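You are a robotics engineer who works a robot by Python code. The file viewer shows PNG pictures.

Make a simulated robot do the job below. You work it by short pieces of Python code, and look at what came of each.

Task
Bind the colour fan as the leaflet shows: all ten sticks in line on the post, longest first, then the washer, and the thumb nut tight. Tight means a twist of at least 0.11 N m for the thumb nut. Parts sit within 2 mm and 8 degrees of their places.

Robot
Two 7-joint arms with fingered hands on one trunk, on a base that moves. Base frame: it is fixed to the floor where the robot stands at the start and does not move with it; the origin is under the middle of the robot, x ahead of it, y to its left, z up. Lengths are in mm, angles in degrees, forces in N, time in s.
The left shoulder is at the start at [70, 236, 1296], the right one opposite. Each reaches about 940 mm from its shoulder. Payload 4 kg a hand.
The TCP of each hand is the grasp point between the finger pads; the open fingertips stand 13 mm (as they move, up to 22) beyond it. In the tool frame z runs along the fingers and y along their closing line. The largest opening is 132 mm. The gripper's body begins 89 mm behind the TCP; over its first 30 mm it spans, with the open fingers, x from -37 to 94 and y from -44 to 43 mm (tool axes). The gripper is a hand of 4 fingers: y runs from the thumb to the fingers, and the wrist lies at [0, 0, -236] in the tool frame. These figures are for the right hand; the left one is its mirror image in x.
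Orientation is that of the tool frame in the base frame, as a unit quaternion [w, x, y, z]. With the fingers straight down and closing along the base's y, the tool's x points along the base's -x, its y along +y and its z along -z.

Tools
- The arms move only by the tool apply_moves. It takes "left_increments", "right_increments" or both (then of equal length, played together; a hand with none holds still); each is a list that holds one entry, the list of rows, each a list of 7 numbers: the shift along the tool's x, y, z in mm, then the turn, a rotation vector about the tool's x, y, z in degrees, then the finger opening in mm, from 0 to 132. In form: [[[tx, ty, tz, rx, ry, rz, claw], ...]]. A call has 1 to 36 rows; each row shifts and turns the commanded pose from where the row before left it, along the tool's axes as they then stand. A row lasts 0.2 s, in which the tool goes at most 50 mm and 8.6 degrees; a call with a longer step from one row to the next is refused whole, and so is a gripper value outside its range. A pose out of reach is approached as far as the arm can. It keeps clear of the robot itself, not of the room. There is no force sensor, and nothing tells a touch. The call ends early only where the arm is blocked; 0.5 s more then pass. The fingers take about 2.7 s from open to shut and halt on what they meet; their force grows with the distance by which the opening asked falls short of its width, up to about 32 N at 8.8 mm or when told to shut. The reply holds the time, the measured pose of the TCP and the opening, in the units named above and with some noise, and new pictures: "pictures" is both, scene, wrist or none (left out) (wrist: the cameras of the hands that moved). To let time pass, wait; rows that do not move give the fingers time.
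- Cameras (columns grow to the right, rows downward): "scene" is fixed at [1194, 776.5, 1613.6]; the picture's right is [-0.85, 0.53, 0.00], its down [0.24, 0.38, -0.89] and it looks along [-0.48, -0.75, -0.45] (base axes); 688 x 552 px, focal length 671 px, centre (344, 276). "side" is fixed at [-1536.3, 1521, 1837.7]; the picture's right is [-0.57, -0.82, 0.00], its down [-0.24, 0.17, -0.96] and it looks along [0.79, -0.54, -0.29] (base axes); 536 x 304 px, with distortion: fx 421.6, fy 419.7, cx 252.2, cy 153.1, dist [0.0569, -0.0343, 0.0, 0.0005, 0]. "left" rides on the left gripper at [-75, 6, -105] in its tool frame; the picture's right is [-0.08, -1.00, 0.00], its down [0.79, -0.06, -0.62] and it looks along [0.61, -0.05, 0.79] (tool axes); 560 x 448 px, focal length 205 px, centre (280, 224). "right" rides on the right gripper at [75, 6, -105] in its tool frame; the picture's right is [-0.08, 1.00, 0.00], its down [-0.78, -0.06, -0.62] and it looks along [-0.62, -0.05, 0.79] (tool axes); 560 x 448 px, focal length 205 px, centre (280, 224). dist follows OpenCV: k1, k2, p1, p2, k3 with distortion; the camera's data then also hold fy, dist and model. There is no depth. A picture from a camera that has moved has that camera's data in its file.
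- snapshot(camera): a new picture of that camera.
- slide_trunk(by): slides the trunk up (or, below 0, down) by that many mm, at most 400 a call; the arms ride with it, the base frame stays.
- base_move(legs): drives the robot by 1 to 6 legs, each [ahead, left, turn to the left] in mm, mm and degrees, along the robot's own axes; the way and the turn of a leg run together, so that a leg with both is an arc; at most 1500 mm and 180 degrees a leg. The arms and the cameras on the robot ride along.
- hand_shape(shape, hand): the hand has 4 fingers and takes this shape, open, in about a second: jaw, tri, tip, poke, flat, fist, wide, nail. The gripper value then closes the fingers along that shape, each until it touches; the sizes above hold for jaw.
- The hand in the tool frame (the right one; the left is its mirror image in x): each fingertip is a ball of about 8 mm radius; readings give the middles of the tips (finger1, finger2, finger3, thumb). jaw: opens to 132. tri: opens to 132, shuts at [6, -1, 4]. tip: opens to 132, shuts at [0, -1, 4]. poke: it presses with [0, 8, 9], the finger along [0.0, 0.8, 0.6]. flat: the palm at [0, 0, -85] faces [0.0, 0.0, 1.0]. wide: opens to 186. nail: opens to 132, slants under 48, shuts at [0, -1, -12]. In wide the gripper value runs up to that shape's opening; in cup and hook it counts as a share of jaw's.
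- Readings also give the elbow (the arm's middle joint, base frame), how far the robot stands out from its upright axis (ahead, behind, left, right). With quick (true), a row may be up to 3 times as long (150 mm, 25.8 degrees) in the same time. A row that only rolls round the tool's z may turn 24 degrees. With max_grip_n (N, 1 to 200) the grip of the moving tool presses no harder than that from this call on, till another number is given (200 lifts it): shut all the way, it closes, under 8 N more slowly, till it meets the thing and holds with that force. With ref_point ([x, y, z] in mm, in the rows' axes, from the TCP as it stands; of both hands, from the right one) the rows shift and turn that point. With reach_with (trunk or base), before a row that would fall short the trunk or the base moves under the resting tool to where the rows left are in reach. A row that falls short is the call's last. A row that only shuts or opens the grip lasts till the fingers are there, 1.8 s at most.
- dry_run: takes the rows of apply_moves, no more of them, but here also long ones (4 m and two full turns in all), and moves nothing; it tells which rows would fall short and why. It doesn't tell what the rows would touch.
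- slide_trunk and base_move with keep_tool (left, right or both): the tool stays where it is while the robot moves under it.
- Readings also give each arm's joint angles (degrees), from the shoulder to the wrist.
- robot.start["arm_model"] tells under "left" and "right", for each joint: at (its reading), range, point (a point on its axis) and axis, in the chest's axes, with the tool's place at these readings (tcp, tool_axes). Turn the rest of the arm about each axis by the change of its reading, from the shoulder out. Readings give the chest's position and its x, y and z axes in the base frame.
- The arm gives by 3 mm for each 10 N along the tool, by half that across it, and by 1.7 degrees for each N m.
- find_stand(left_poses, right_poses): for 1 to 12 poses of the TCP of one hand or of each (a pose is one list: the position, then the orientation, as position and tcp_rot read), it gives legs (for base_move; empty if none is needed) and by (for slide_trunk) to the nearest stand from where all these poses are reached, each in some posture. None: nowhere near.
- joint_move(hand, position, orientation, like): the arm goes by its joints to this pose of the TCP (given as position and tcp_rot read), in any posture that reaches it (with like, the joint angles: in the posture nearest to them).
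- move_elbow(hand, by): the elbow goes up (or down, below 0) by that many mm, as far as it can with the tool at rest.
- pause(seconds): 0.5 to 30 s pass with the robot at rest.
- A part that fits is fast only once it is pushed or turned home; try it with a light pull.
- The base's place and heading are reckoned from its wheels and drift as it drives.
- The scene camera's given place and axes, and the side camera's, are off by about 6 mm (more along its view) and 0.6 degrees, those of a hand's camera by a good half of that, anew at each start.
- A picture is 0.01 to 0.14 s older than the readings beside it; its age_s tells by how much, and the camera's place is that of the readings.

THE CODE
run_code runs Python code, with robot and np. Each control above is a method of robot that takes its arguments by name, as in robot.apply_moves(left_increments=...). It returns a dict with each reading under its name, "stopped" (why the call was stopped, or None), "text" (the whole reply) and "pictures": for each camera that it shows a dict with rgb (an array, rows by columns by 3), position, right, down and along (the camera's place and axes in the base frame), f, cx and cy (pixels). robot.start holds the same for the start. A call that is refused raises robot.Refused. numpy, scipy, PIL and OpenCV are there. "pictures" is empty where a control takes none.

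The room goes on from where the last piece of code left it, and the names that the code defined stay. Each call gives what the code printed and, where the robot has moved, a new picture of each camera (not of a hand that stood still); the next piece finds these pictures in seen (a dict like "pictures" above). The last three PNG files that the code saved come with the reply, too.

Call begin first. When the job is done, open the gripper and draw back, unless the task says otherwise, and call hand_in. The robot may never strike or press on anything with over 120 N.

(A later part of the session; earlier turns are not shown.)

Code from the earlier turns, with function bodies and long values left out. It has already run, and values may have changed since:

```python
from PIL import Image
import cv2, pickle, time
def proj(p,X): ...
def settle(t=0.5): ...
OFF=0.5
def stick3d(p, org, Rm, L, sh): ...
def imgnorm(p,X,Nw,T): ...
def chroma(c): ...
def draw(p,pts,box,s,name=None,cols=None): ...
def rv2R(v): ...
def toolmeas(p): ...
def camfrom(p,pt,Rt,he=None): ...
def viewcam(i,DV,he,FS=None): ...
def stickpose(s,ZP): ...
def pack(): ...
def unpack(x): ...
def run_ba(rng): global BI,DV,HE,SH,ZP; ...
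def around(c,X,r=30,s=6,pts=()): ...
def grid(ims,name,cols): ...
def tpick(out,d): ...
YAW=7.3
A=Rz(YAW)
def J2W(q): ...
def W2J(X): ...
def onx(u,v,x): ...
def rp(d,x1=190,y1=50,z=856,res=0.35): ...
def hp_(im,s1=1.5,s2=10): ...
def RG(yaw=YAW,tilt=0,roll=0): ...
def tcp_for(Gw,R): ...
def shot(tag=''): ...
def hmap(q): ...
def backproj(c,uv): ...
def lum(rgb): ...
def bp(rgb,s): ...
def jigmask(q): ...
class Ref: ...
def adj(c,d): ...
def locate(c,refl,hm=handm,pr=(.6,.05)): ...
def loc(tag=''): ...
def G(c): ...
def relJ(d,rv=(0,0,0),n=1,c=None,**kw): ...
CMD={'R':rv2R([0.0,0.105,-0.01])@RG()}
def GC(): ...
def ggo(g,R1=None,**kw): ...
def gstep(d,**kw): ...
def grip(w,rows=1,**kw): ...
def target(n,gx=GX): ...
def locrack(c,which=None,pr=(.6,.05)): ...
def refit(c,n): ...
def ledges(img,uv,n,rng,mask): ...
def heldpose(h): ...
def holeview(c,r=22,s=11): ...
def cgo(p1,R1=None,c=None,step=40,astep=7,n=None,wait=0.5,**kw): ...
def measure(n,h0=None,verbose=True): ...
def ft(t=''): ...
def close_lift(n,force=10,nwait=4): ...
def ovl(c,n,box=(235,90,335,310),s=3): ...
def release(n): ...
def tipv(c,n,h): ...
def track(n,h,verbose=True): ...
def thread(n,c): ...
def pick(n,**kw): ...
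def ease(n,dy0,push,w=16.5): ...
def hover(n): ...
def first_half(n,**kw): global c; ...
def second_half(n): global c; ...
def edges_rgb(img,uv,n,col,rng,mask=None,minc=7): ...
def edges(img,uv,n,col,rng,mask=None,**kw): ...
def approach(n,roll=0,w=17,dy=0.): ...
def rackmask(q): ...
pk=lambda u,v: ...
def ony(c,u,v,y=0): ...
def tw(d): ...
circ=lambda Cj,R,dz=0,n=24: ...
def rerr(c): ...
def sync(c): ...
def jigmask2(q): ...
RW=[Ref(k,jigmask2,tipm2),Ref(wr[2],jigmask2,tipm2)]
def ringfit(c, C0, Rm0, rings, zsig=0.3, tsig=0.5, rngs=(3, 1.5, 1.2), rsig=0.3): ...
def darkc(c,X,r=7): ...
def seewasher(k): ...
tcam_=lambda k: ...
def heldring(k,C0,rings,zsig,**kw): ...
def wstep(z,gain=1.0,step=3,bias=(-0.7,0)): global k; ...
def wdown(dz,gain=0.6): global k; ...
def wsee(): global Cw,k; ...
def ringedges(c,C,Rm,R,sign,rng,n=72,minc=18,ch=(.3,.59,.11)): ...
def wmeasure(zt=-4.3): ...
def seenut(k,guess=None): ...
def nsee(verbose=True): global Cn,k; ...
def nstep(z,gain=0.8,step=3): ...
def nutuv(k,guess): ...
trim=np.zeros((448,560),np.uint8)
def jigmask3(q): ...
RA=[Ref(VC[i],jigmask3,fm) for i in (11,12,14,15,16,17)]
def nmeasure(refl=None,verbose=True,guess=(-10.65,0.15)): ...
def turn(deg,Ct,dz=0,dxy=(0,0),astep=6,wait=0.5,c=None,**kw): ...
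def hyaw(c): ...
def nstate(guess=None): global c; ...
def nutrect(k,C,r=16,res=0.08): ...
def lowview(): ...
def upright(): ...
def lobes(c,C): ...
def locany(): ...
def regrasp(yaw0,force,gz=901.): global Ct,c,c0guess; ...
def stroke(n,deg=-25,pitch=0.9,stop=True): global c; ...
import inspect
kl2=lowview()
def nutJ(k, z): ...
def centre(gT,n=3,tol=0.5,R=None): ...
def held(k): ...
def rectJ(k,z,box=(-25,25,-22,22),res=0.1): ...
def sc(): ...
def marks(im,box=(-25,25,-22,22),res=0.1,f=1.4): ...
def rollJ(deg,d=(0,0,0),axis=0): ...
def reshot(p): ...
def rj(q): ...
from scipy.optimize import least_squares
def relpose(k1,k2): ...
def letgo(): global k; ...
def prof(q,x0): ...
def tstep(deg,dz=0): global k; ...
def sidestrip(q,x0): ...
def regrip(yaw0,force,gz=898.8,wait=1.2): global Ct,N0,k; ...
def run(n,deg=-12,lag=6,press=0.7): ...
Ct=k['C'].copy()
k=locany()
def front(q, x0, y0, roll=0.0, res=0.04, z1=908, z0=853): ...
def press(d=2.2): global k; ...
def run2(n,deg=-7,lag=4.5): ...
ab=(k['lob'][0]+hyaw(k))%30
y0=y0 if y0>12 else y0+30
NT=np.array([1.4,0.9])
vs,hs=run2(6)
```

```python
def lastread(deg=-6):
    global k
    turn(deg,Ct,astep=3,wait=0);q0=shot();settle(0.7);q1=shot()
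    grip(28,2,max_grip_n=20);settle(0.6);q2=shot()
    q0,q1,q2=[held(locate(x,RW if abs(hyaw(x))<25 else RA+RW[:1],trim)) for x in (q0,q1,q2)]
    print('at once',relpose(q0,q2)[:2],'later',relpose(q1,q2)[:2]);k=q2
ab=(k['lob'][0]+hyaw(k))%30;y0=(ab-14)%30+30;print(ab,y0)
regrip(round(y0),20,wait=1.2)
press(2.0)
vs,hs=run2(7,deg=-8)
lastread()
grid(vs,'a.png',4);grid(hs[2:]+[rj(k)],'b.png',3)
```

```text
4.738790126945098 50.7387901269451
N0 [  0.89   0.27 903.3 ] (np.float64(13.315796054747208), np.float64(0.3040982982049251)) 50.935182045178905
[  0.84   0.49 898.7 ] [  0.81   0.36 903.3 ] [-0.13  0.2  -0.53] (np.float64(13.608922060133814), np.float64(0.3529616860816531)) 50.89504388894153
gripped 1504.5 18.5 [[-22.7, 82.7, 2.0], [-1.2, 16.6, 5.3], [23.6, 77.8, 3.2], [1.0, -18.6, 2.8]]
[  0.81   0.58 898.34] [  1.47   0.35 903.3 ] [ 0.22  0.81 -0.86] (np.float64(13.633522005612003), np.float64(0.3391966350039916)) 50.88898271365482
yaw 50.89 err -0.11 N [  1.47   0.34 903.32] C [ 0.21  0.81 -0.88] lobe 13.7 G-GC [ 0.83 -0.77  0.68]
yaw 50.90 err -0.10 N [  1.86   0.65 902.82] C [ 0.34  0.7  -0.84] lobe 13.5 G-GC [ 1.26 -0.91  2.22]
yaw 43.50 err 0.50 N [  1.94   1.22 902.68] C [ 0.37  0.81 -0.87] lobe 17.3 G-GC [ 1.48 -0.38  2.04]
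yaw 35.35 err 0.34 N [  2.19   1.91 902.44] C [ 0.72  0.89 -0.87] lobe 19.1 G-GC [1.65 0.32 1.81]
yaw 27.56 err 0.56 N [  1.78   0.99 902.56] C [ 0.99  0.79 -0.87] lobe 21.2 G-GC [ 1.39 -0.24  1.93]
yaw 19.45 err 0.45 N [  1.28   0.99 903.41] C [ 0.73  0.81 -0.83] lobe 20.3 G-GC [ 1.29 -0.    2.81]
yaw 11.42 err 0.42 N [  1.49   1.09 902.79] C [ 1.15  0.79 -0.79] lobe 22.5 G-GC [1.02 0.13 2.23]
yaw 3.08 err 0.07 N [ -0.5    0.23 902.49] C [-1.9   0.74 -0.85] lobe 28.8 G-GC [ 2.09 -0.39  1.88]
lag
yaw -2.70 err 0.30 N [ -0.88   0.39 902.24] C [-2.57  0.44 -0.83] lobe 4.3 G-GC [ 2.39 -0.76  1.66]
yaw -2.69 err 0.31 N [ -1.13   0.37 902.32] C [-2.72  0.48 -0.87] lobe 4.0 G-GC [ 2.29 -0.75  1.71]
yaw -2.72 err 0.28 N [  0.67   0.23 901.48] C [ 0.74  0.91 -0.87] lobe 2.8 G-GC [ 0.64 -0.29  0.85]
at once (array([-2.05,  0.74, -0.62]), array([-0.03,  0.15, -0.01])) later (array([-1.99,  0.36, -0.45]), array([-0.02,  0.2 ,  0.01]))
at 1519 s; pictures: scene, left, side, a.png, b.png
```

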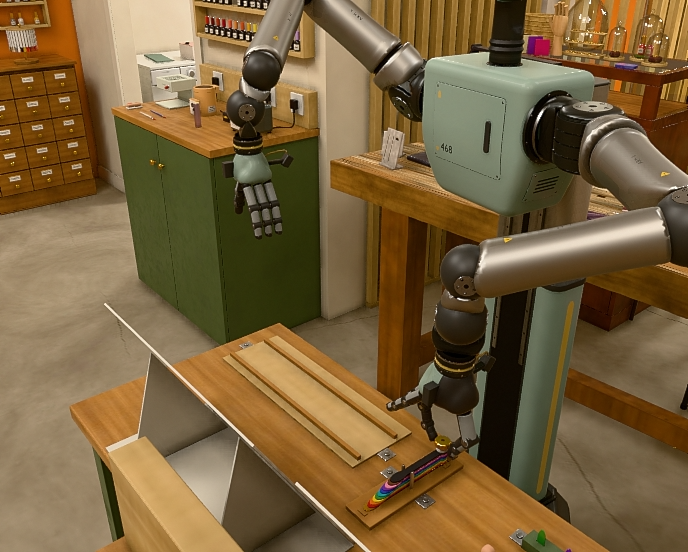

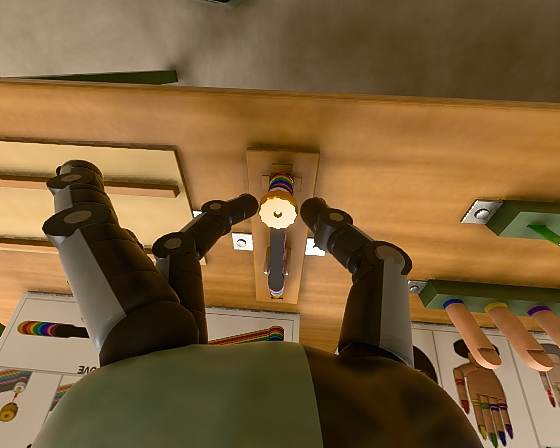

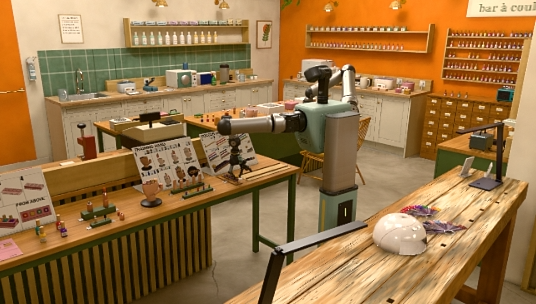

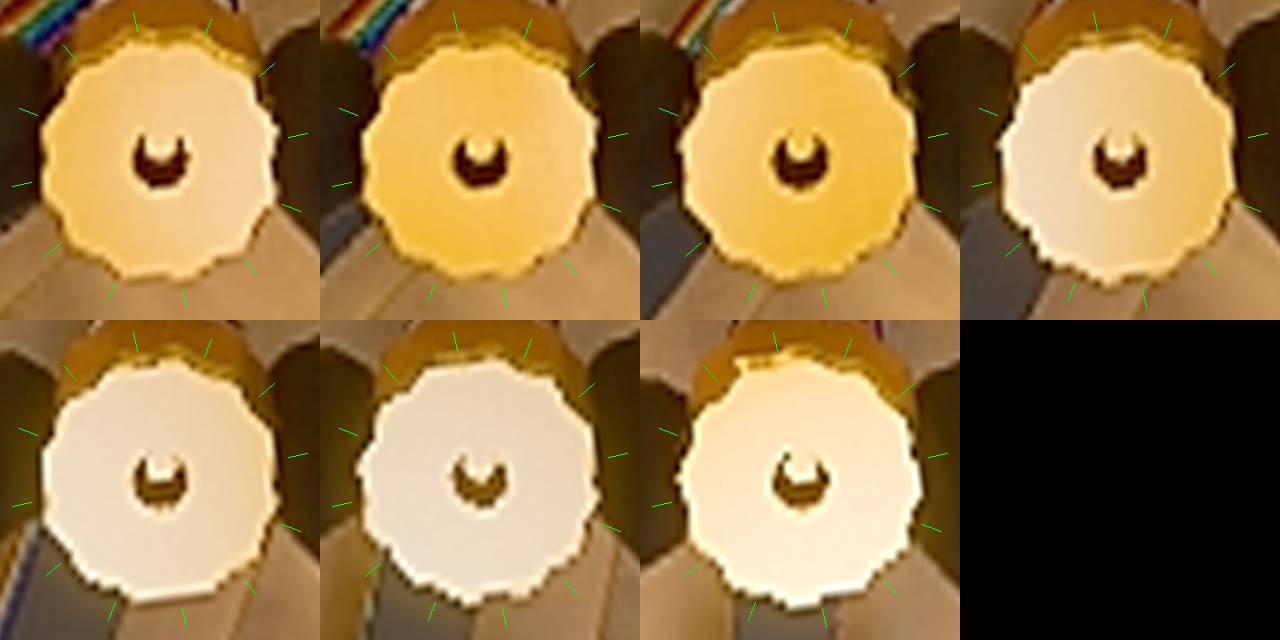

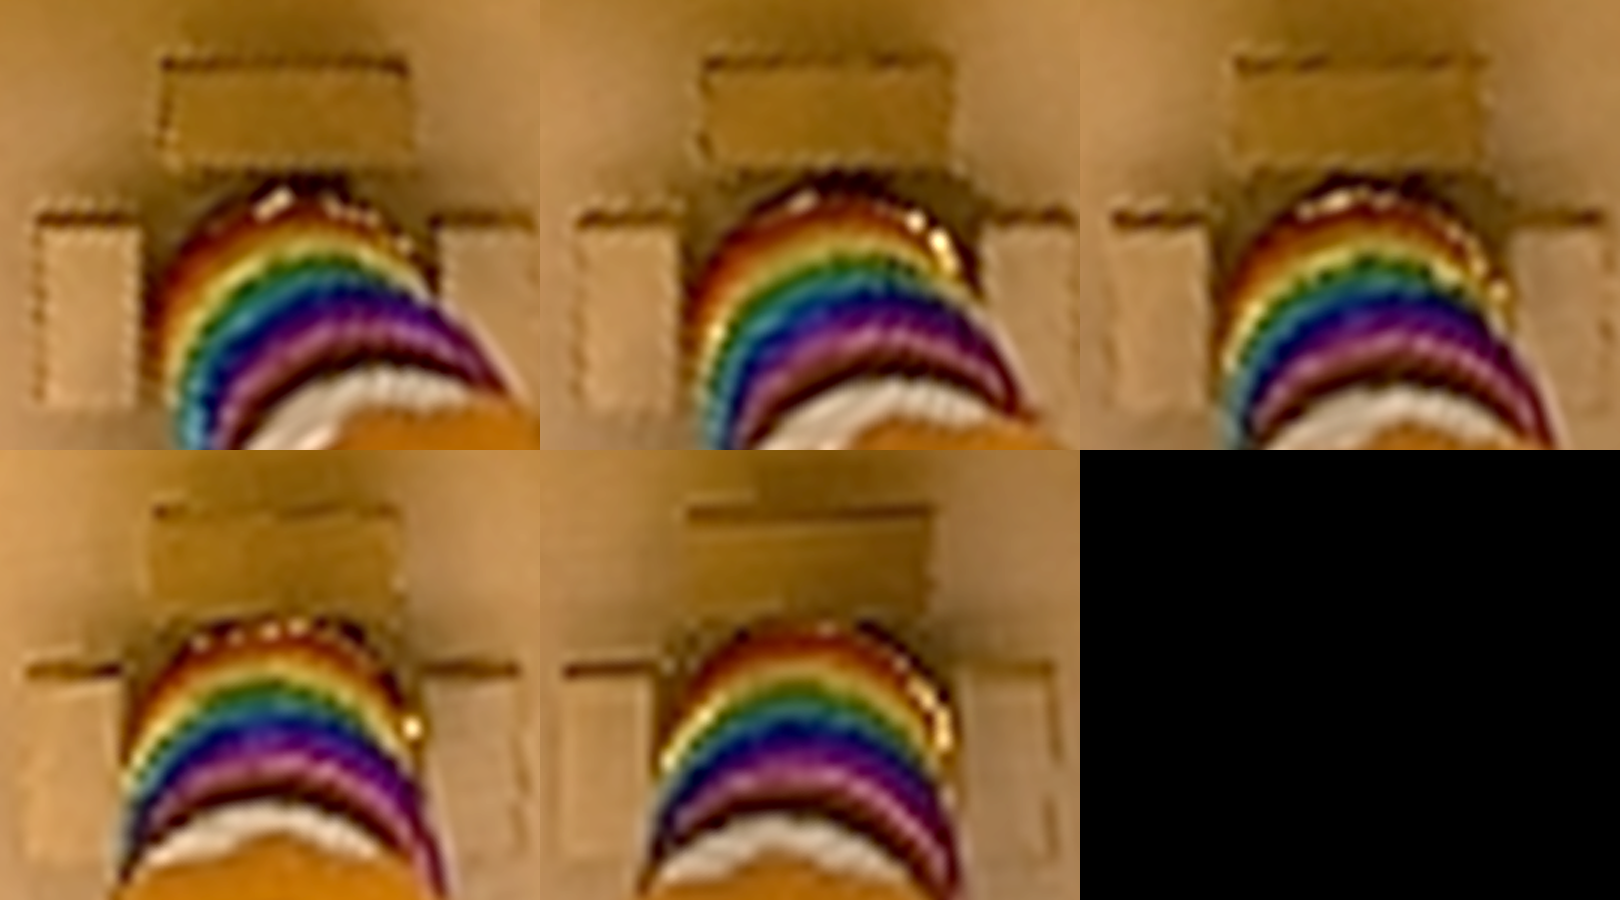

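```python
grip(40,2);gstep([0,0,3],step=3)
def freerun():
    x=CMD['R'][:,0]@A;turn(51-np.degrees(np.arctan2(x[1],x[0])),np.zeros(3),astep=8)
    q=locany();e=[rerr(q)[2]]
    for i in range(7):
        turn(-8,np.zeros(3),astep=3);q=locany();e.append(rerr(q)[2])
    print(np.round(e,2),'cw mean',np.mean(e[1:]).round(2));return q
q=freerun();q=freerun()
print(nutJ(q,902.5),q['lob'],hyaw(q))
```

```text
[0.06 0.06 0.16 0.3  0.26 0.23 0.29 0.14] cw mean 0.2
[0.16 0.25 0.24 0.23 0.32 0.27 0.29 0.14] cw mean 0.25
[  0.42   0.49 902.5 ] (np.float64(5.193787274050621), np.float64(0.2750850107819069)) -4.854671129827171
at 1546 s; pictures: scene, left, side
```

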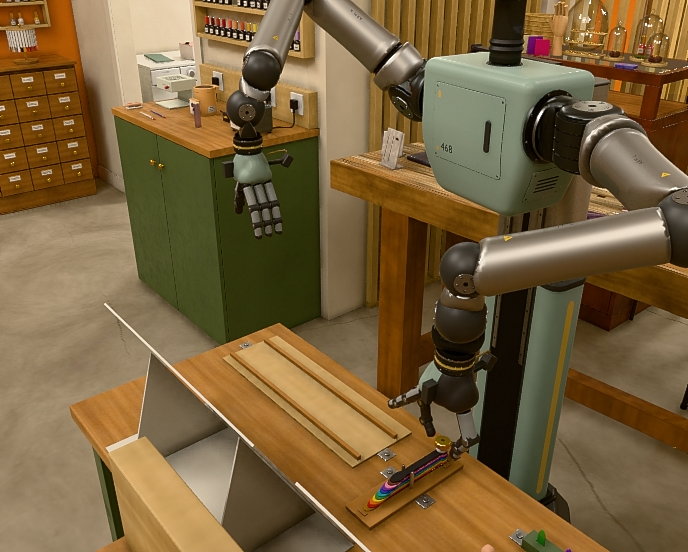

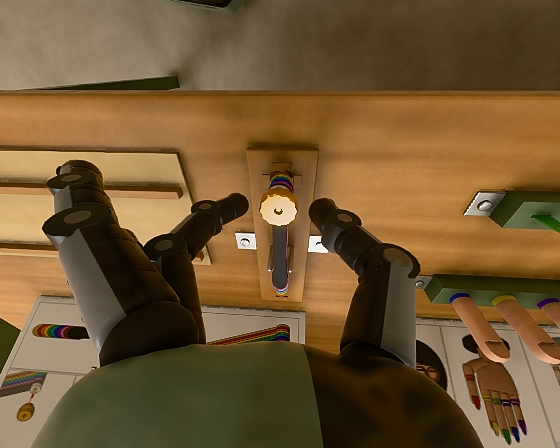

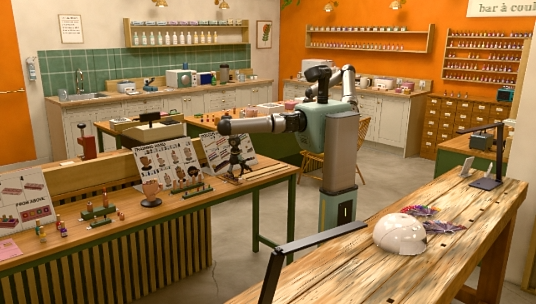

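```python
gstep([0,0,922-GC()[2]],step=5)
turn(5,np.zeros(3),astep=8);k=locany();sync(k);ktop=k
kl8=lowview()
ggo([62,0,929],step=8);kl8b=shot('low');ggo([58,2,928],step=8);kl8c=shot('low')
ggo([35,0,927],step=8);kh6=shot('low')
ggo([62,0,935],step=10)
Image.fromarray(np.hstack([q['rgb'][0:200,235:355][::-1,::-1] for q in (kl2,kl8b,kh6)])).resize((1800,1000),Image.LANCZOS).save('a.png')
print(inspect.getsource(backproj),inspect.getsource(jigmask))
```

```text
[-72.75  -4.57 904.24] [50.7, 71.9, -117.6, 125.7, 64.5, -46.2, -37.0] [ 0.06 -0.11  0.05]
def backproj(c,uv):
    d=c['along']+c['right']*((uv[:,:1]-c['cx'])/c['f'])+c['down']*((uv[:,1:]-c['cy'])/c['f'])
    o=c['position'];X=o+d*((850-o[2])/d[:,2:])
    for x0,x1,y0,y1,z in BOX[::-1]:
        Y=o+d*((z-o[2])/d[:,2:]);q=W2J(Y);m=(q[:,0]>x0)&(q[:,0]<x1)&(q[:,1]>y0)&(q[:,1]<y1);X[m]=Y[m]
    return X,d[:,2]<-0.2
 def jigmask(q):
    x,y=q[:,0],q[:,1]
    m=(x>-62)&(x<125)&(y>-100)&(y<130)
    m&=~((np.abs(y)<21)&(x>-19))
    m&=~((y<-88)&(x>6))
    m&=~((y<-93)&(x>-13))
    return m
at 1562 s; pictures: scene, left, side, a.png
```

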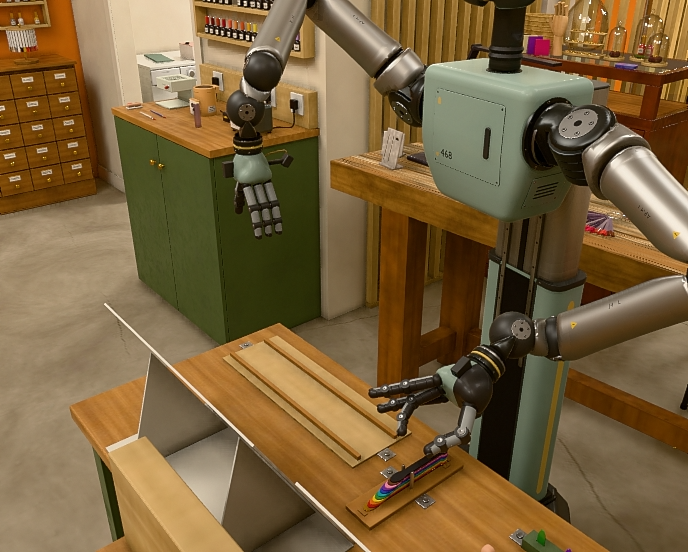

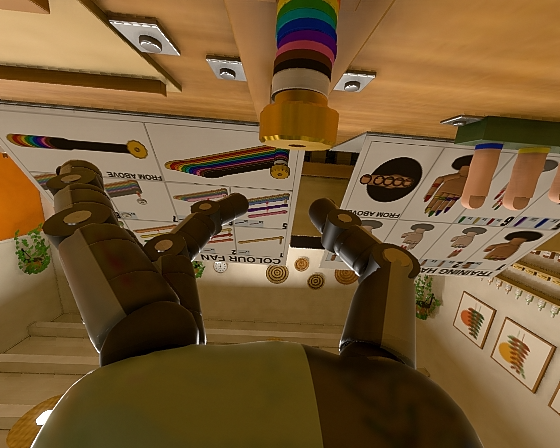

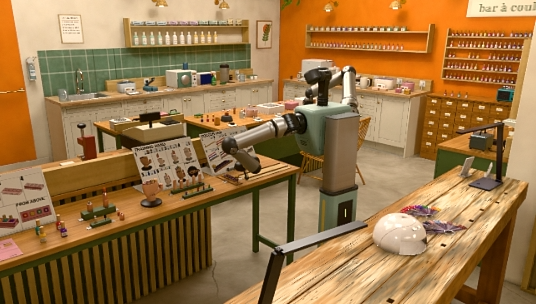

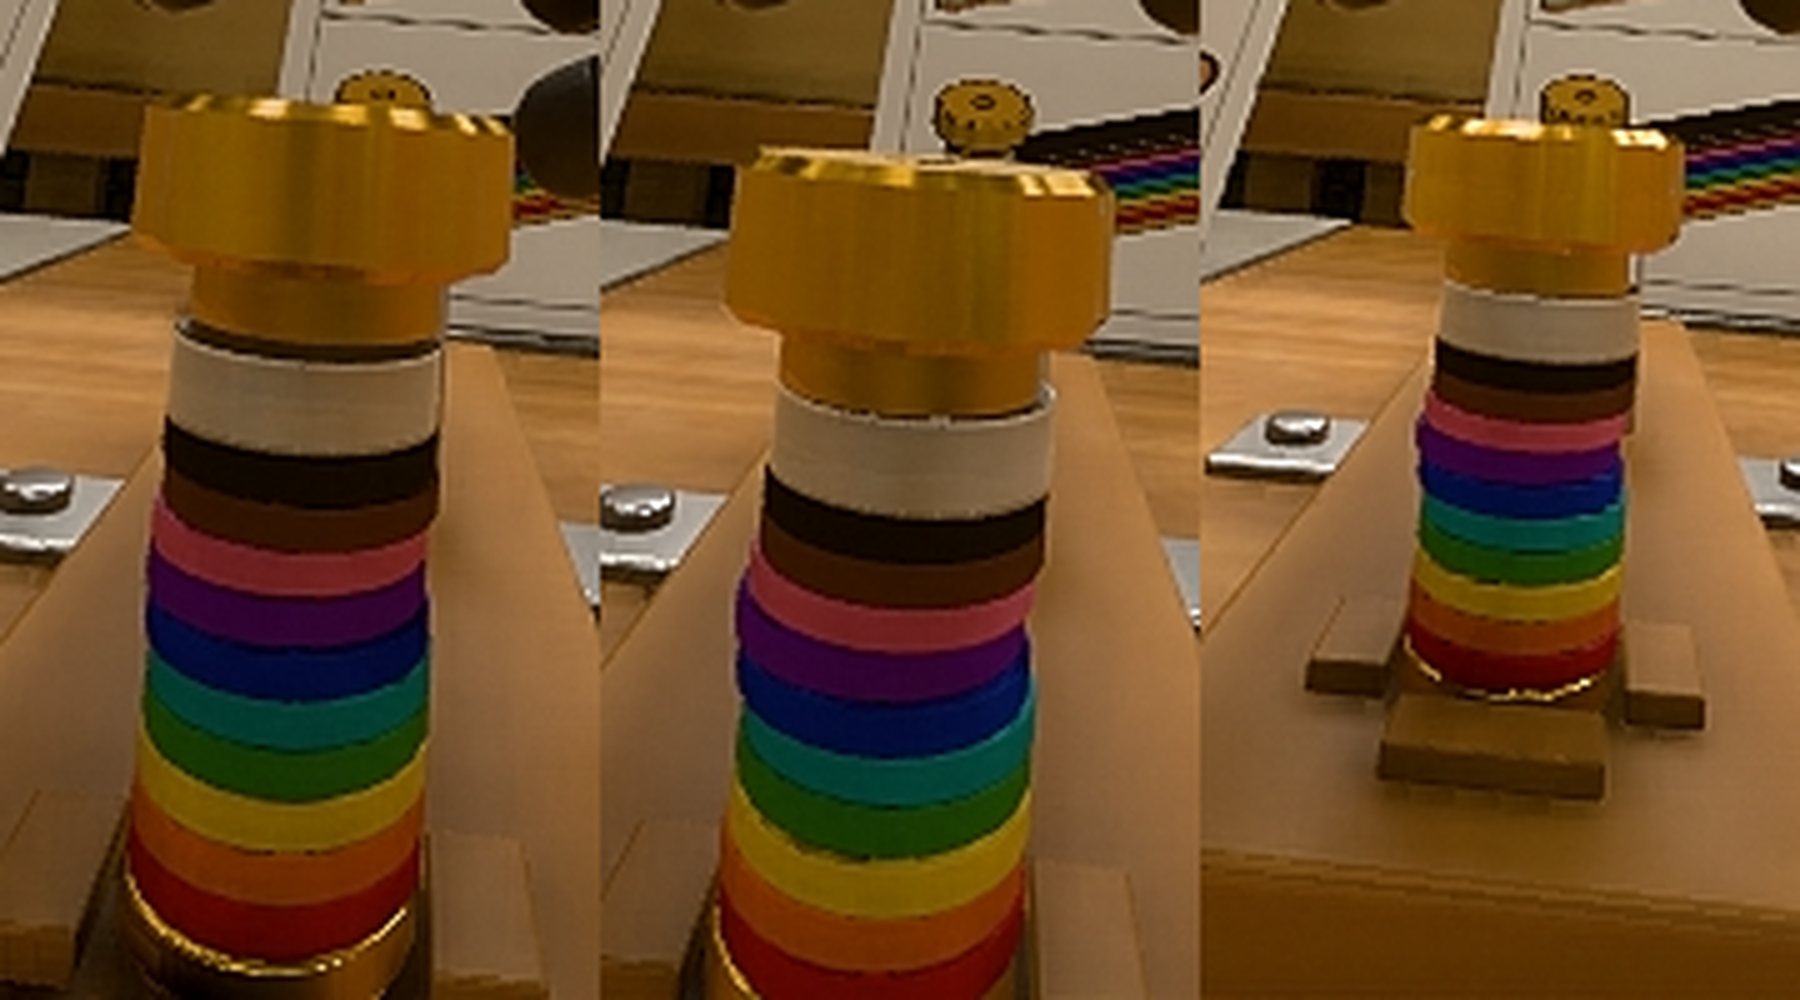

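```python
def reglow(ref,q):
    g1,g2=[cv2.cvtColor(x['rgb'],cv2.COLOR_RGB2GRAY) for x in (ref,q)]
    g1,g2=[cv2.GaussianBlur(np.sqrt(g.astype(np.float32)/g[:130].mean()),(0,0),0.7) for g in (g1,g2)]
    g1,g2=[np.clip(g*130,0,255).astype(np.uint8) for g in (g1,g2)]
    m=np.full(g1.shape,255,np.uint8);m[150:,30:430]=0;m[0:200,240:350]=0;m[330:]=0
    p=cv2.goodFeaturesToTrack(g1,400,0.003,4,mask=m,blockSize=5)
    d=ref['along']+ref['right']*((p[:,0,:1]+OFF-ref['cx'])/ref['f'])+ref['down']*((p[:,0,1:]+OFF-ref['cy'])/ref['f'])
    X,_=backproj(ref,p[:,0]+OFF);oj=W2J(ref['position']);dj=d@A;Xj=W2J(X)
    far=(d[:,2]>-0.02)|(Xj[:,0]>290)
    t=(330-oj[0])/dj[:,0];Y=ref['position']+d*t[:,None];X[far]=Y[far]
    vf=far&(Y[:,2]>1090);X[vf]=(ref['position']+d*3000)[vf]
    p0=(proj(q,X)-OFF).astype(np.float32)[:,None]
    qq,st,er=cv2.calcOpticalFlowPyrLK(g1,g2,p,p0.copy(),winSize=(13,13),maxLevel=1,criteria=(3,50,0.001),flags=cv2.OPTFLOW_USE_INITIAL_FLOW)
    ok=st.ravel()>0
    f=lambda dd:(proj(adj(q,dd),X[ok])-(qq[ok,0]+OFF)).ravel()
    s=least_squares(f,np.zeros(6),loss='cauchy',f_scale=0.15,x_scale=[1,1,1,.2,.2,.2])
    o=adj(q,s.x);print('reg',s.x[:3]@A,s.x[3:]@A,np.median(np.abs(s.fun)).round(2),W2J(o['position']));return o
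LV={n:reglow(kl2,globals()[n]) for n in ['kl','kl2','kl3','kl5','kl6','kl8','kl8b','kl8c']}
def plane(q,x,y0=0,res=0.04):
    zs=np.arange(906,857,-res);ys=np.arange(y0+3,y0-3,-res);Z,Y=np.meshgrid(zs,ys,indexing='ij')
    P=np.stack([np.full_like(Z,x),Y,Z],-1).reshape(-1,3);uv=proj(q,J2W([0,0,0])+P@A.T).reshape(Z.shape+(2,)).astype(np.float32)
    im=cv2.remap(q['rgb'],uv[...,0]-OFF,uv[...,1]-OFF,cv2.INTER_CUBIC);return (255*np.clip(im/170.,0,1)**0.8).astype(np.uint8)
X0={'kl':0,'kl2':0,'kl3':0,'kl5':2.2,'kl6':1.3,'kl8':0.4,'kl8b':0.4,'kl8c':0.4}
im=np.hstack([plane(LV[n],X0[n]-8.7) for n in LV])
for z in range(858,906,2):
    v=int((906-z)/0.04);cv2.line(im,(0,v),(12,v),(0,255,0),1);cv2.putText(im,str(z),(14,v+4),0,0.4,(255,255,255),1)
Image.fromarray(im).save('a.png')
```

```text
reg [-0.2  -0.74  1.15] [-0.    0.   -0.13] 0.19 [-74.    -5.93 906.59]
reg [-0.  0.  0.] [-0.  0.  0.] 0.0 [-72.8   -5.08 904.74]
reg [-0.59  0.33  0.31] [-0.04 -0.02 -0.12] 0.19 [-73.33  -5.3  907.18]
reg [0.09 0.49 0.79] [-0.02 -0.1  -0.08] 0.16 [-71.89  -6.02 905.36]
reg [-0.31  0.82  0.15] [ 0.01 -0.04 -0.05] 0.17 [-72.48  -5.26 905.61]
reg [-0.52 -0.19  0.46] [-0.05  0.02 -0.02] 0.11 [-73.28  -4.74 904.75]
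reg [0.28 0.79 1.2 ] [-0.03 -0.04 -0.08] 0.14 [-73.25  -4.64 906.34]
reg [-0.54 -0.45  0.72] [-0.05 -0.04 -0.06] 0.21 [-77.28  -3.8  905.39]
at 1562 s; pictures: a.png
```

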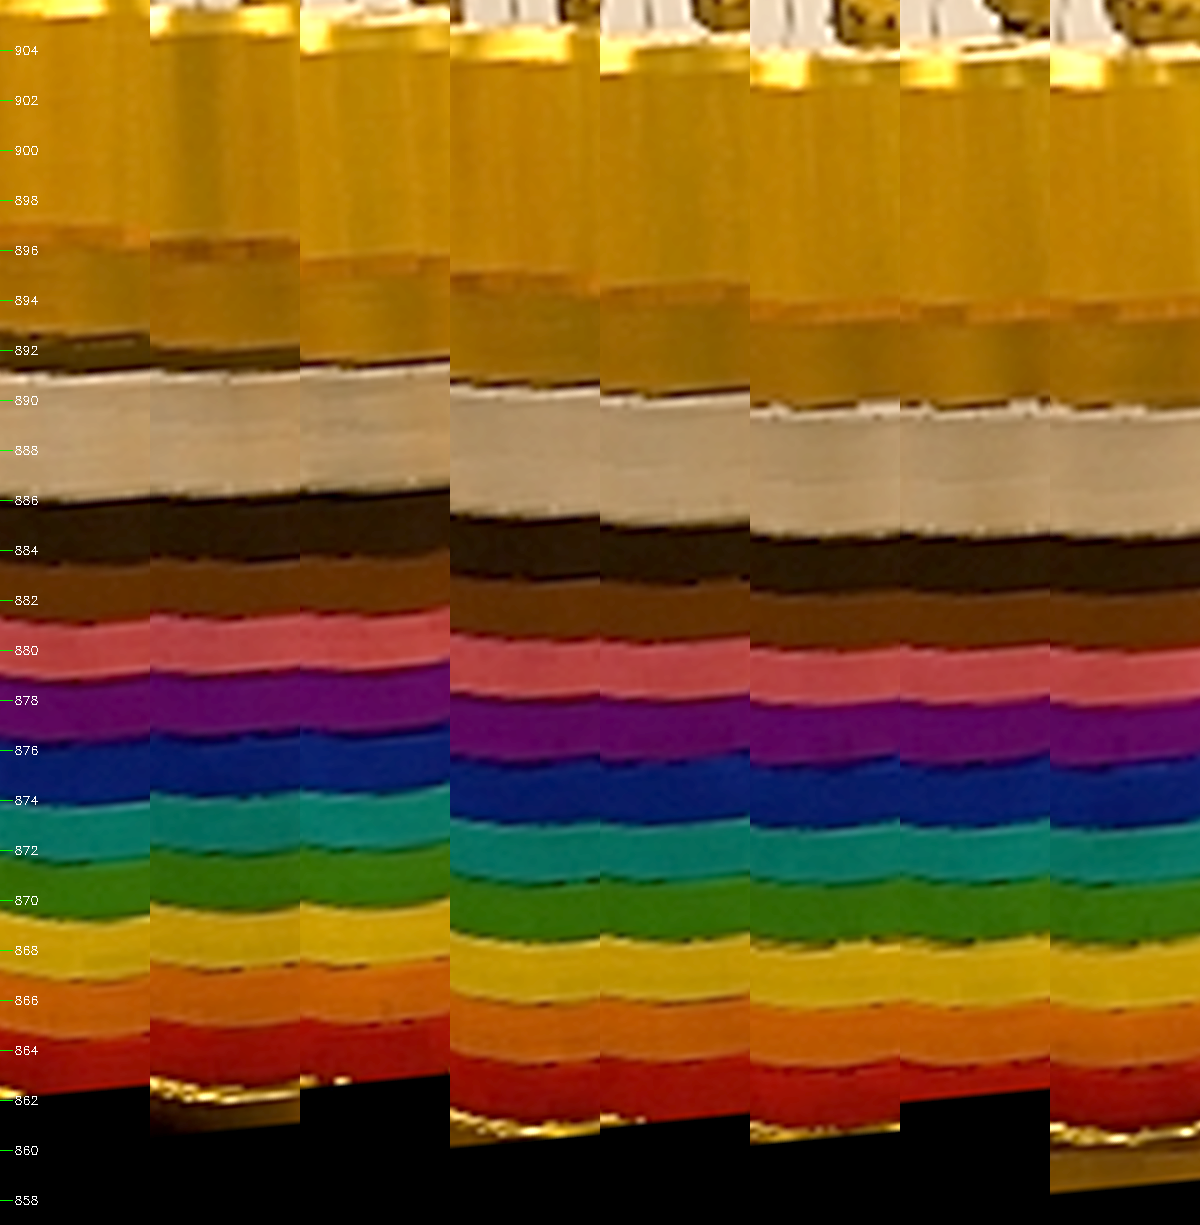

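```python
upright()
k=locany();sync(k)
ggo([0.4,0.5,922],RG(YAW+16),step=10);k=locany();sync(k)
N0=nutJ(k,902.3);print(N0,k['lob'],hyaw(k));ggo([N0[0],N0[1],901],RG(YAW+16),step=4)
src=inspect.getsource(regrip).replace('903.3','902.3').replace('gz=898.8','gz=897.8');exec(src)
NT=np.array([1.0,0.8])
def abs_ph(k):return (k['lob'][0]+hyaw(k))%30
a0=abs_ph(k);y0=(a0-13)%30;y0=y0 if y0>8 else y0+30;print(a0,y0)
regrip(round(y0),30,wait=1.2)
press(1.6)
vs,hs=run2(4,deg=-8,lag=5.5)
ka,kb_=letgo();print('abs',a0,'->',abs_ph(k))
grid(vs,'a.png',5);grid(hs+[rj(k)],'b.png',3)
```

```text
[97.6, 64.6, -102.2, 110.1, -81.1, 2.9, 52.9] [ 0.34 -0.15  0.07] [-0.32  0.49  0.65]
[  0.34   0.9  902.3 ] (np.float64(14.910223863275585), np.float64(0.3399415892887774)) 16.17454714854317
1.0847710118187521 18.084771011818752
N0 [  0.31   0.76 902.3 ] (np.float64(13.705297156290493), np.float64(0.34506725891395884)) 17.929368759397818
[  0.08   1.06 898.53] [  0.38   0.87 902.3 ] [0.21 0.36 0.31] (np.float64(13.315865455002884), np.float64(0.3121786338061726)) 17.923646425065172
gripped 1581.4 19.9 [[-23.4, 76.5, 4.4], [0.1, 16.6, 5.4], [22.3, 80.6, 2.5], [0.5, -18.1, 2.9]]
[  0.08   0.98 898.1 ] [  1.41   0.12 902.3 ] [ 0.99  1.33 -0.07] (np.float64(13.356373931152168), np.float64(0.3094320086759417)) 17.89948157257094
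yaw 17.90 err -0.10 N [  1.42   0.12 902.28] C [ 1.    1.33 -0.05] lobe 13.4 G-GC [ 0.56 -1.17 -3.01]
yaw 17.92 err -0.08 N [  1.79   0.4  901.5 ] C [ 0.92  1.23 -0.06] lobe 13.9 G-GC [ 1.26 -1.31 -2.18]
yaw 10.64 err 0.64 N [  2.25   0.42 900.48] C [ 1.2   1.3  -0.09] lobe 17.5 G-GC [ 1.81 -1.53 -3.26]
yaw 2.74 err 0.74 N [  2.39   0.4  900.11] C [ 1.62  1.25 -0.14] lobe 19.6 G-GC [ 2.17 -1.77 -3.67]
yaw -5.35 err 0.65 N [  2.29   0.1  900.13] C [ 1.73  1.27 -0.13] lobe 20.1 G-GC [ 2.65 -2.13 -3.66]
yaw -13.40 err 0.60 N [  1.18   0.69 900.69] C [ 1.85  0.89 -0.07] lobe 20.5 G-GC [ 1.96 -2.12 -3.  ]
noise (array([-0.  , -0.  ,  0.01]), array([-0.,  0., -0.]), np.float64(0.008110164939495235), 141)
yaw -13.40 err 0.60 N [  1.17   0.67 900.68] C [ 1.85  0.89 -0.07] lobe 20.6 G-GC [ 1.96 -2.13 -3.  ]
yaw -13.63 err 0.37 N [  0.7    0.19 901.65] C [ 1.71  1.46 -0.08] lobe 20.8 G-GC [ 1.75 -2.1  -2.07]
release (array([-0.25, -0.09,  0.79]), array([ 0.06, -0.03, -0.2 ]), np.float64(0.0842633952684082), 139)
abs 1.0847710118187521 -> 7.145519348180041
at 1593 s; pictures: scene, left, side, a.png, b.png
```

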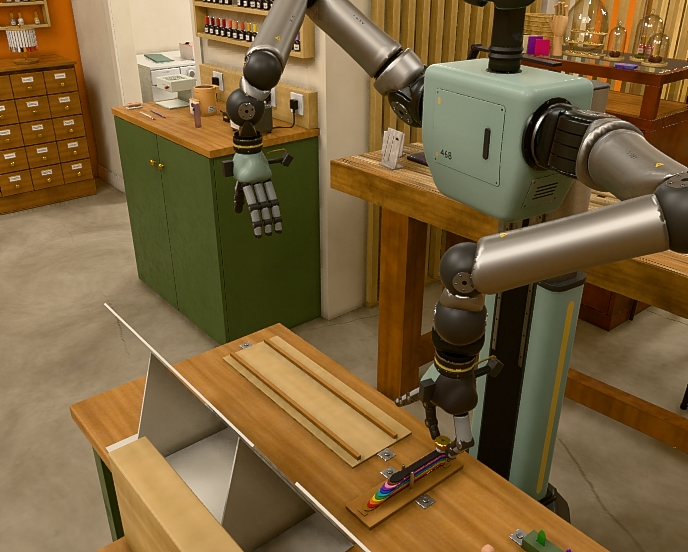

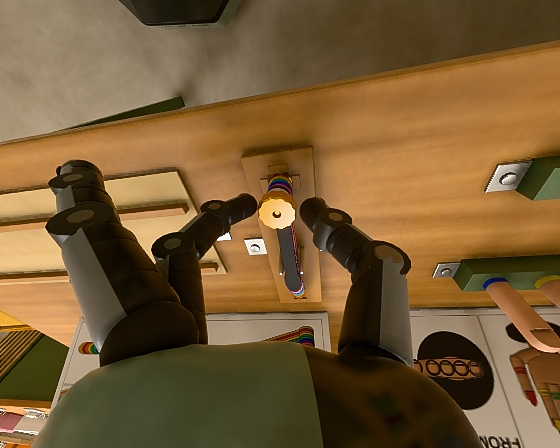

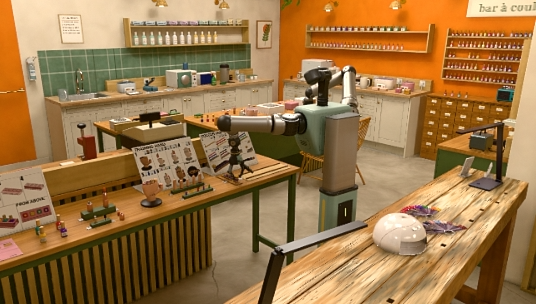

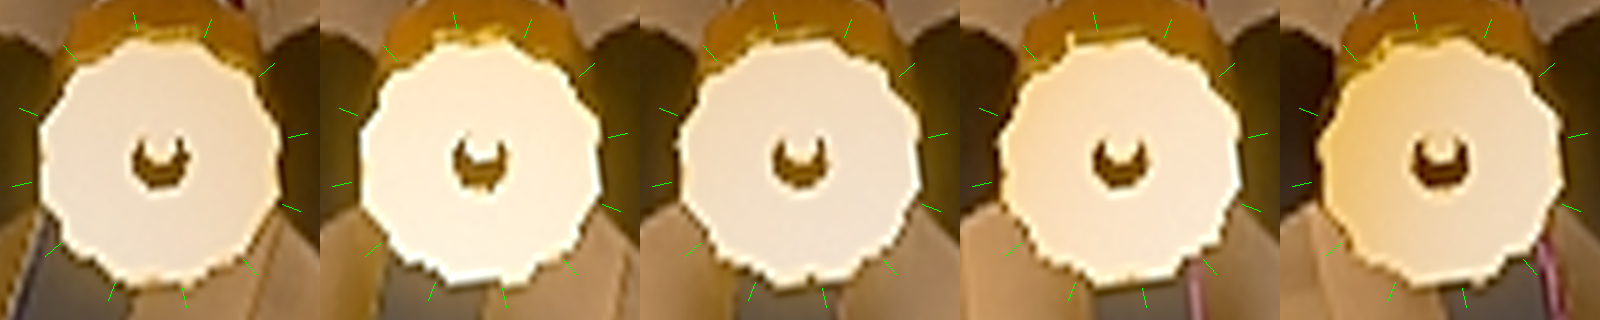

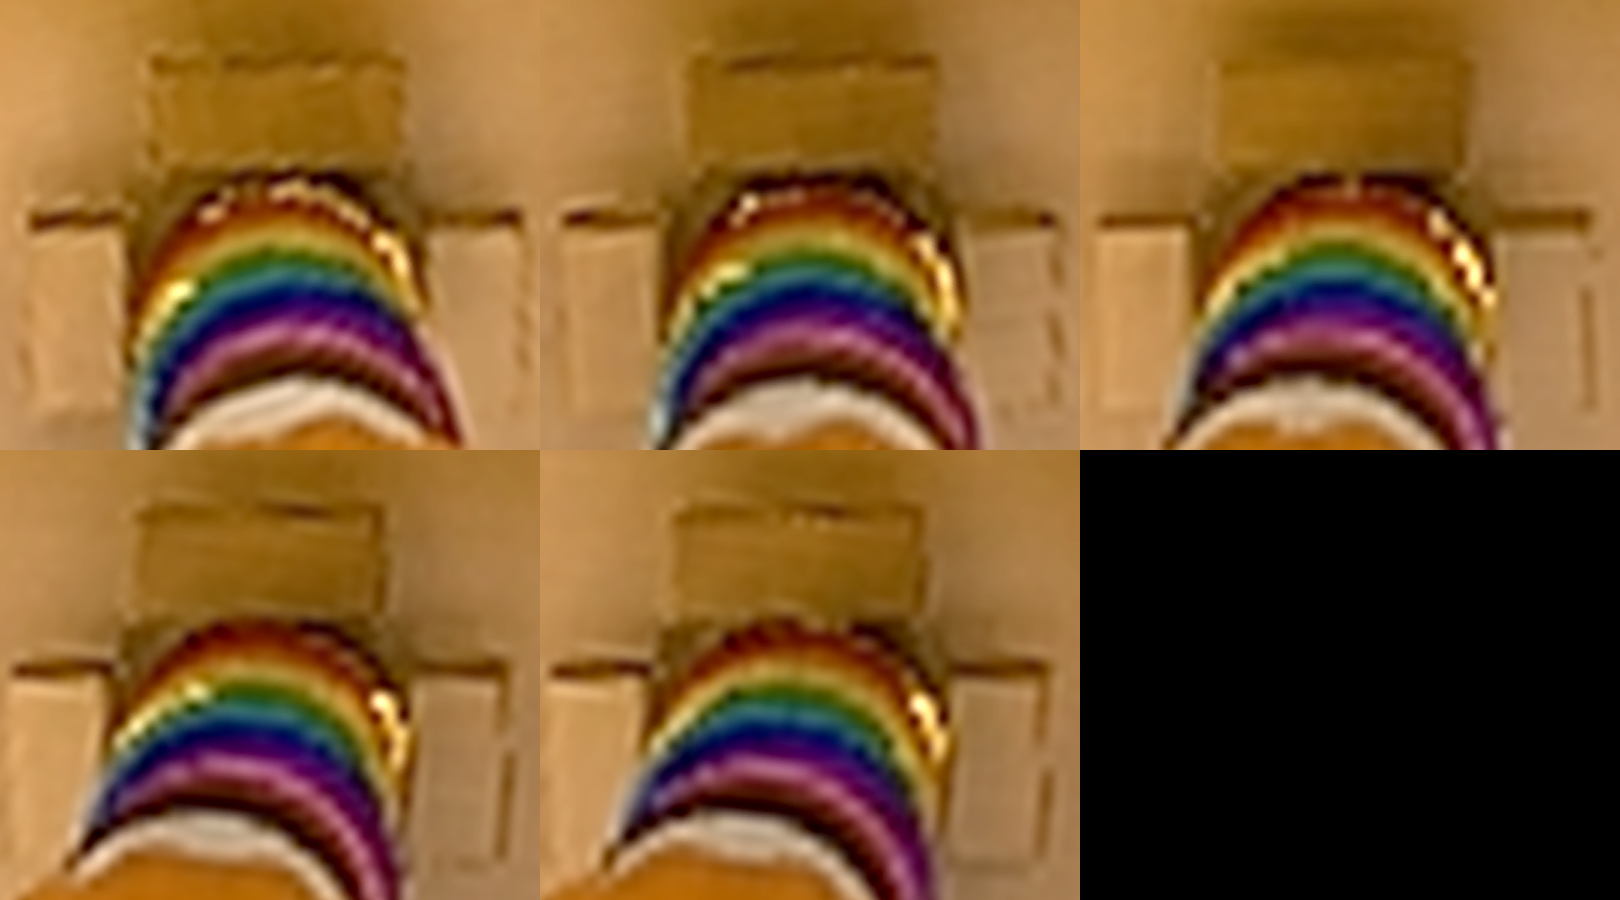

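```python
H=[]
for it in range(2):
    a0=abs_ph(k);y0=(a0-13)%30;y0=y0 if y0>5 else y0+30;print('---',a0,y0)
    regrip(round(y0),30,wait=1.2)
    press(1.6)
    vs,hs=run2(4,deg=-8,lag=5.5)
    ka,kb_=letgo();print('abs',a0,'->',abs_ph(k));H+=[hs[-1],rj(k)]
grid(H,'b.png',2)
```

```text
--- 7.145519348180041 24.14551934818004
N0 [  0.14   1.06 902.3 ] (np.float64(12.97232942297312), np.float64(0.33681077789181985)) 24.117636956063567
[  1.13   1.54 898.05] [  0.31   1.18 902.3 ] [-0.92  0.12 -0.19] (np.float64(13.248458965936159), np.float64(0.2994717764031061)) 24.090486642448806
gripped 1604.3 17.8 [[-22.6, 87.7, -1.4], [0.1, 15.8, 4.6], [22.8, 77.7, 3.4], [-0.3, -18.1, 3.4]]
[  1.13   1.67 897.64] [  0.82   1.08 902.3 ] [-0.54  0.56 -0.57] (np.float64(13.069784516488655), np.float64(0.36313864478084296)) 24.076367040540365
yaw 24.08 err 0.08 N [  0.81   1.07 902.34] C [-0.56  0.56 -0.6 ] lobe 13.1 G-GC [ 0.88 -1.65 -3.28]
yaw 24.07 err 0.07 N [  0.72   0.75 901.93] C [-0.25  0.6  -0.56] lobe 13.0 G-GC [ 0.39 -1.91 -2.05]
yaw 16.74 err 0.74 N [  0.95   1.17 901.26] C [-0.46  0.62 -0.52] lobe 18.9 G-GC [ 0.67 -1.38 -2.68]
lag
noise (array([ 0.  , -0.01,  0.01]), array([0., 0., 0.]), np.float64(0.011874865507934373), 149)
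yaw 16.74 err 0.74 N [  0.94   1.17 901.26] C [-0.47  0.63 -0.52] lobe 19.0 G-GC [ 0.68 -1.38 -2.68]
yaw 16.41 err 0.41 N [  1.03   1.04 901.28] C [-0.35  0.43 -0.57] lobe 20.2 G-GC [ 0.7  -1.73 -2.69]
release (array([ 0.03, -0.47, -0.06]), array([ 0.02,  0.02, -0.31]), np.float64(0.1100689091109075), 148)
abs 7.145519348180041 -> 6.563636151369309
--- 6.563636151369309 23.56363615136931
N0 [  0.24   1.04 902.3 ] (np.float64(11.822537125116853), np.float64(0.27134175622460377)) 24.381389147959307
cgo: off by [ 1.29 -2.41 -5.56]
cgo: off by [ 1.99 -1.26 -5.61]
[  0.01   2.27 898.51] [  0.34   0.88 902.3 ] [-0.29  1.5   0.36] (np.float64(11.095480984649948), np.float64(0.2920420919819086)) 24.368832221840385
gripped 1622.3 20.6 [[-23.0, 76.7, 2.7], [-0.1, 17.8, 5.6], [23.1, 78.3, 3.2], [0.2, -16.9, 2.0]]
[ -0.2    2.21 897.44] [  0.43   1.01 902.3 ] [ 0.08  1.52 -0.71] (np.float64(12.137775731536754), np.float64(0.3839750562956284)) 24.31802307033894
yaw 24.32 err 0.32 N [  0.42   1.01 902.31] C [ 0.07  1.52 -0.72] lobe 12.1 G-GC [ 0.29 -1.12 -4.39]
yaw 24.34 err 0.34 N [  1.05   0.67 901.93] C [ 0.3   1.5  -0.72] lobe 11.9 G-GC [ 0.43 -1.47 -3.17]
yaw 16.68 err 0.68 N [  1.56   0.94 902.24] C [ 0.35  1.55 -0.68] lobe 17.3 G-GC [ 0.88 -1.19 -2.82]
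yaw 8.24 err 0.24 N [ -1.64  -0.16 902.07] C [-4.03  1.22 -0.72] lobe 27.0 G-GC [ 2.34 -1.91 -3.01]
lag
noise (array([0.  , 0.01, 0.01]), array([-0.,  0., -0.]), np.float64(0.0133356566650491), 175)
yaw 8.24 err 0.24 N [ -1.63  -0.16 902.07] C [-4.02  1.22 -0.72] lobe 27.0 G-GC [ 2.34 -1.9  -3.01]
yaw 8.41 err 0.41 N [  1.18   0.56 901.06] C [ 0.18  1.6  -0.72] lobe 27.0 G-GC [ 0.92 -1.39 -4.04]
release (array([-1.67,  0.76, -0.86]), array([0.08, 0.16, 0.17]), np.float64(0.16747549489198832), 175)
abs 6.563636151369309 -> 5.364141207205165
at 1629 s; pictures: scene, left, side, b.png
```

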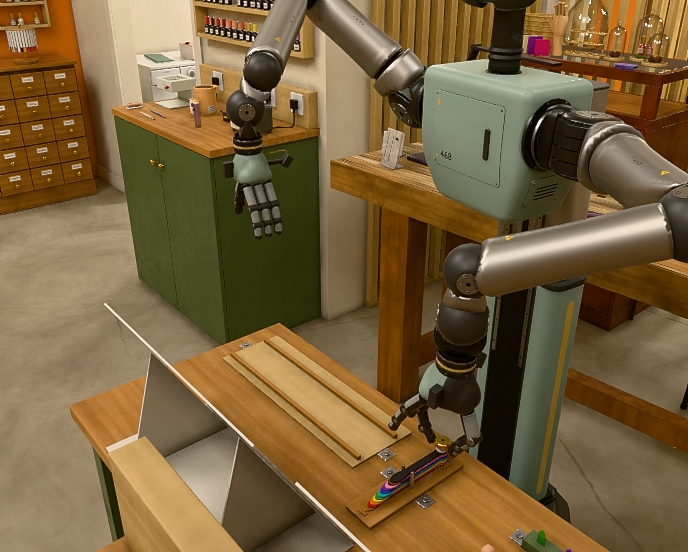

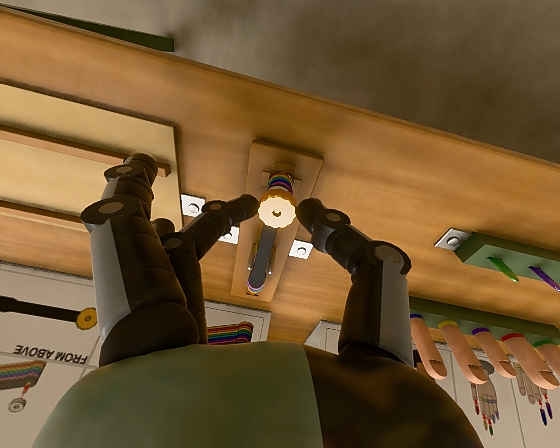

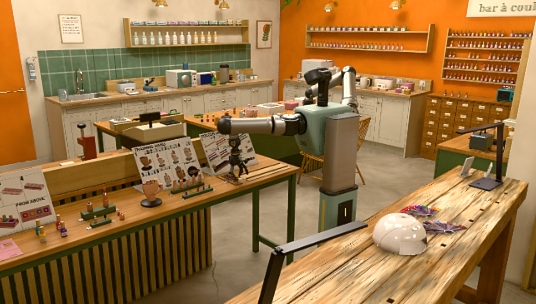

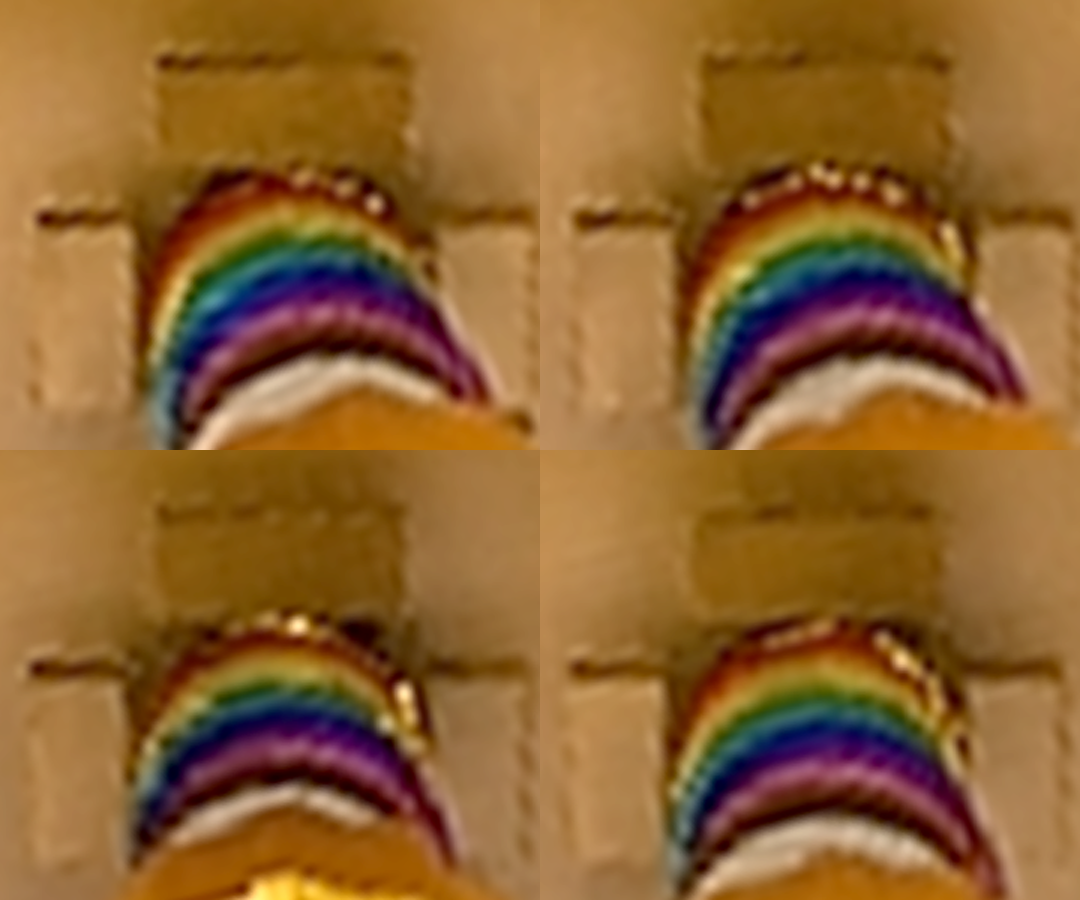

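```python
grip(44,2,max_grip_n=10)
k=locany();sync(k)
gstep([0,0,30],step=6)
ggo([30,0,960],RG(),step=12)
tops=[]
for g in ([110,0,955],[170,0,955],[225,0,960]):
    ggo(g,RG(),step=20);q=shot('top');tops.append(q);print(W2J(q['position']))
ggo([110,0,965],RG(),step=20)
Image.fromarray(np.hstack([q['rgb'][0:340,200:360] for q in tops])).resize((1920,1360),Image.LANCZOS).save('a.png')
```

```text
[  33.65   -1.   1068.21]
[  91.26   -0.02 1069.72]
[ 147.8    -0.32 1073.98]
at 1641 s; pictures: scene, left, side, a.png
```

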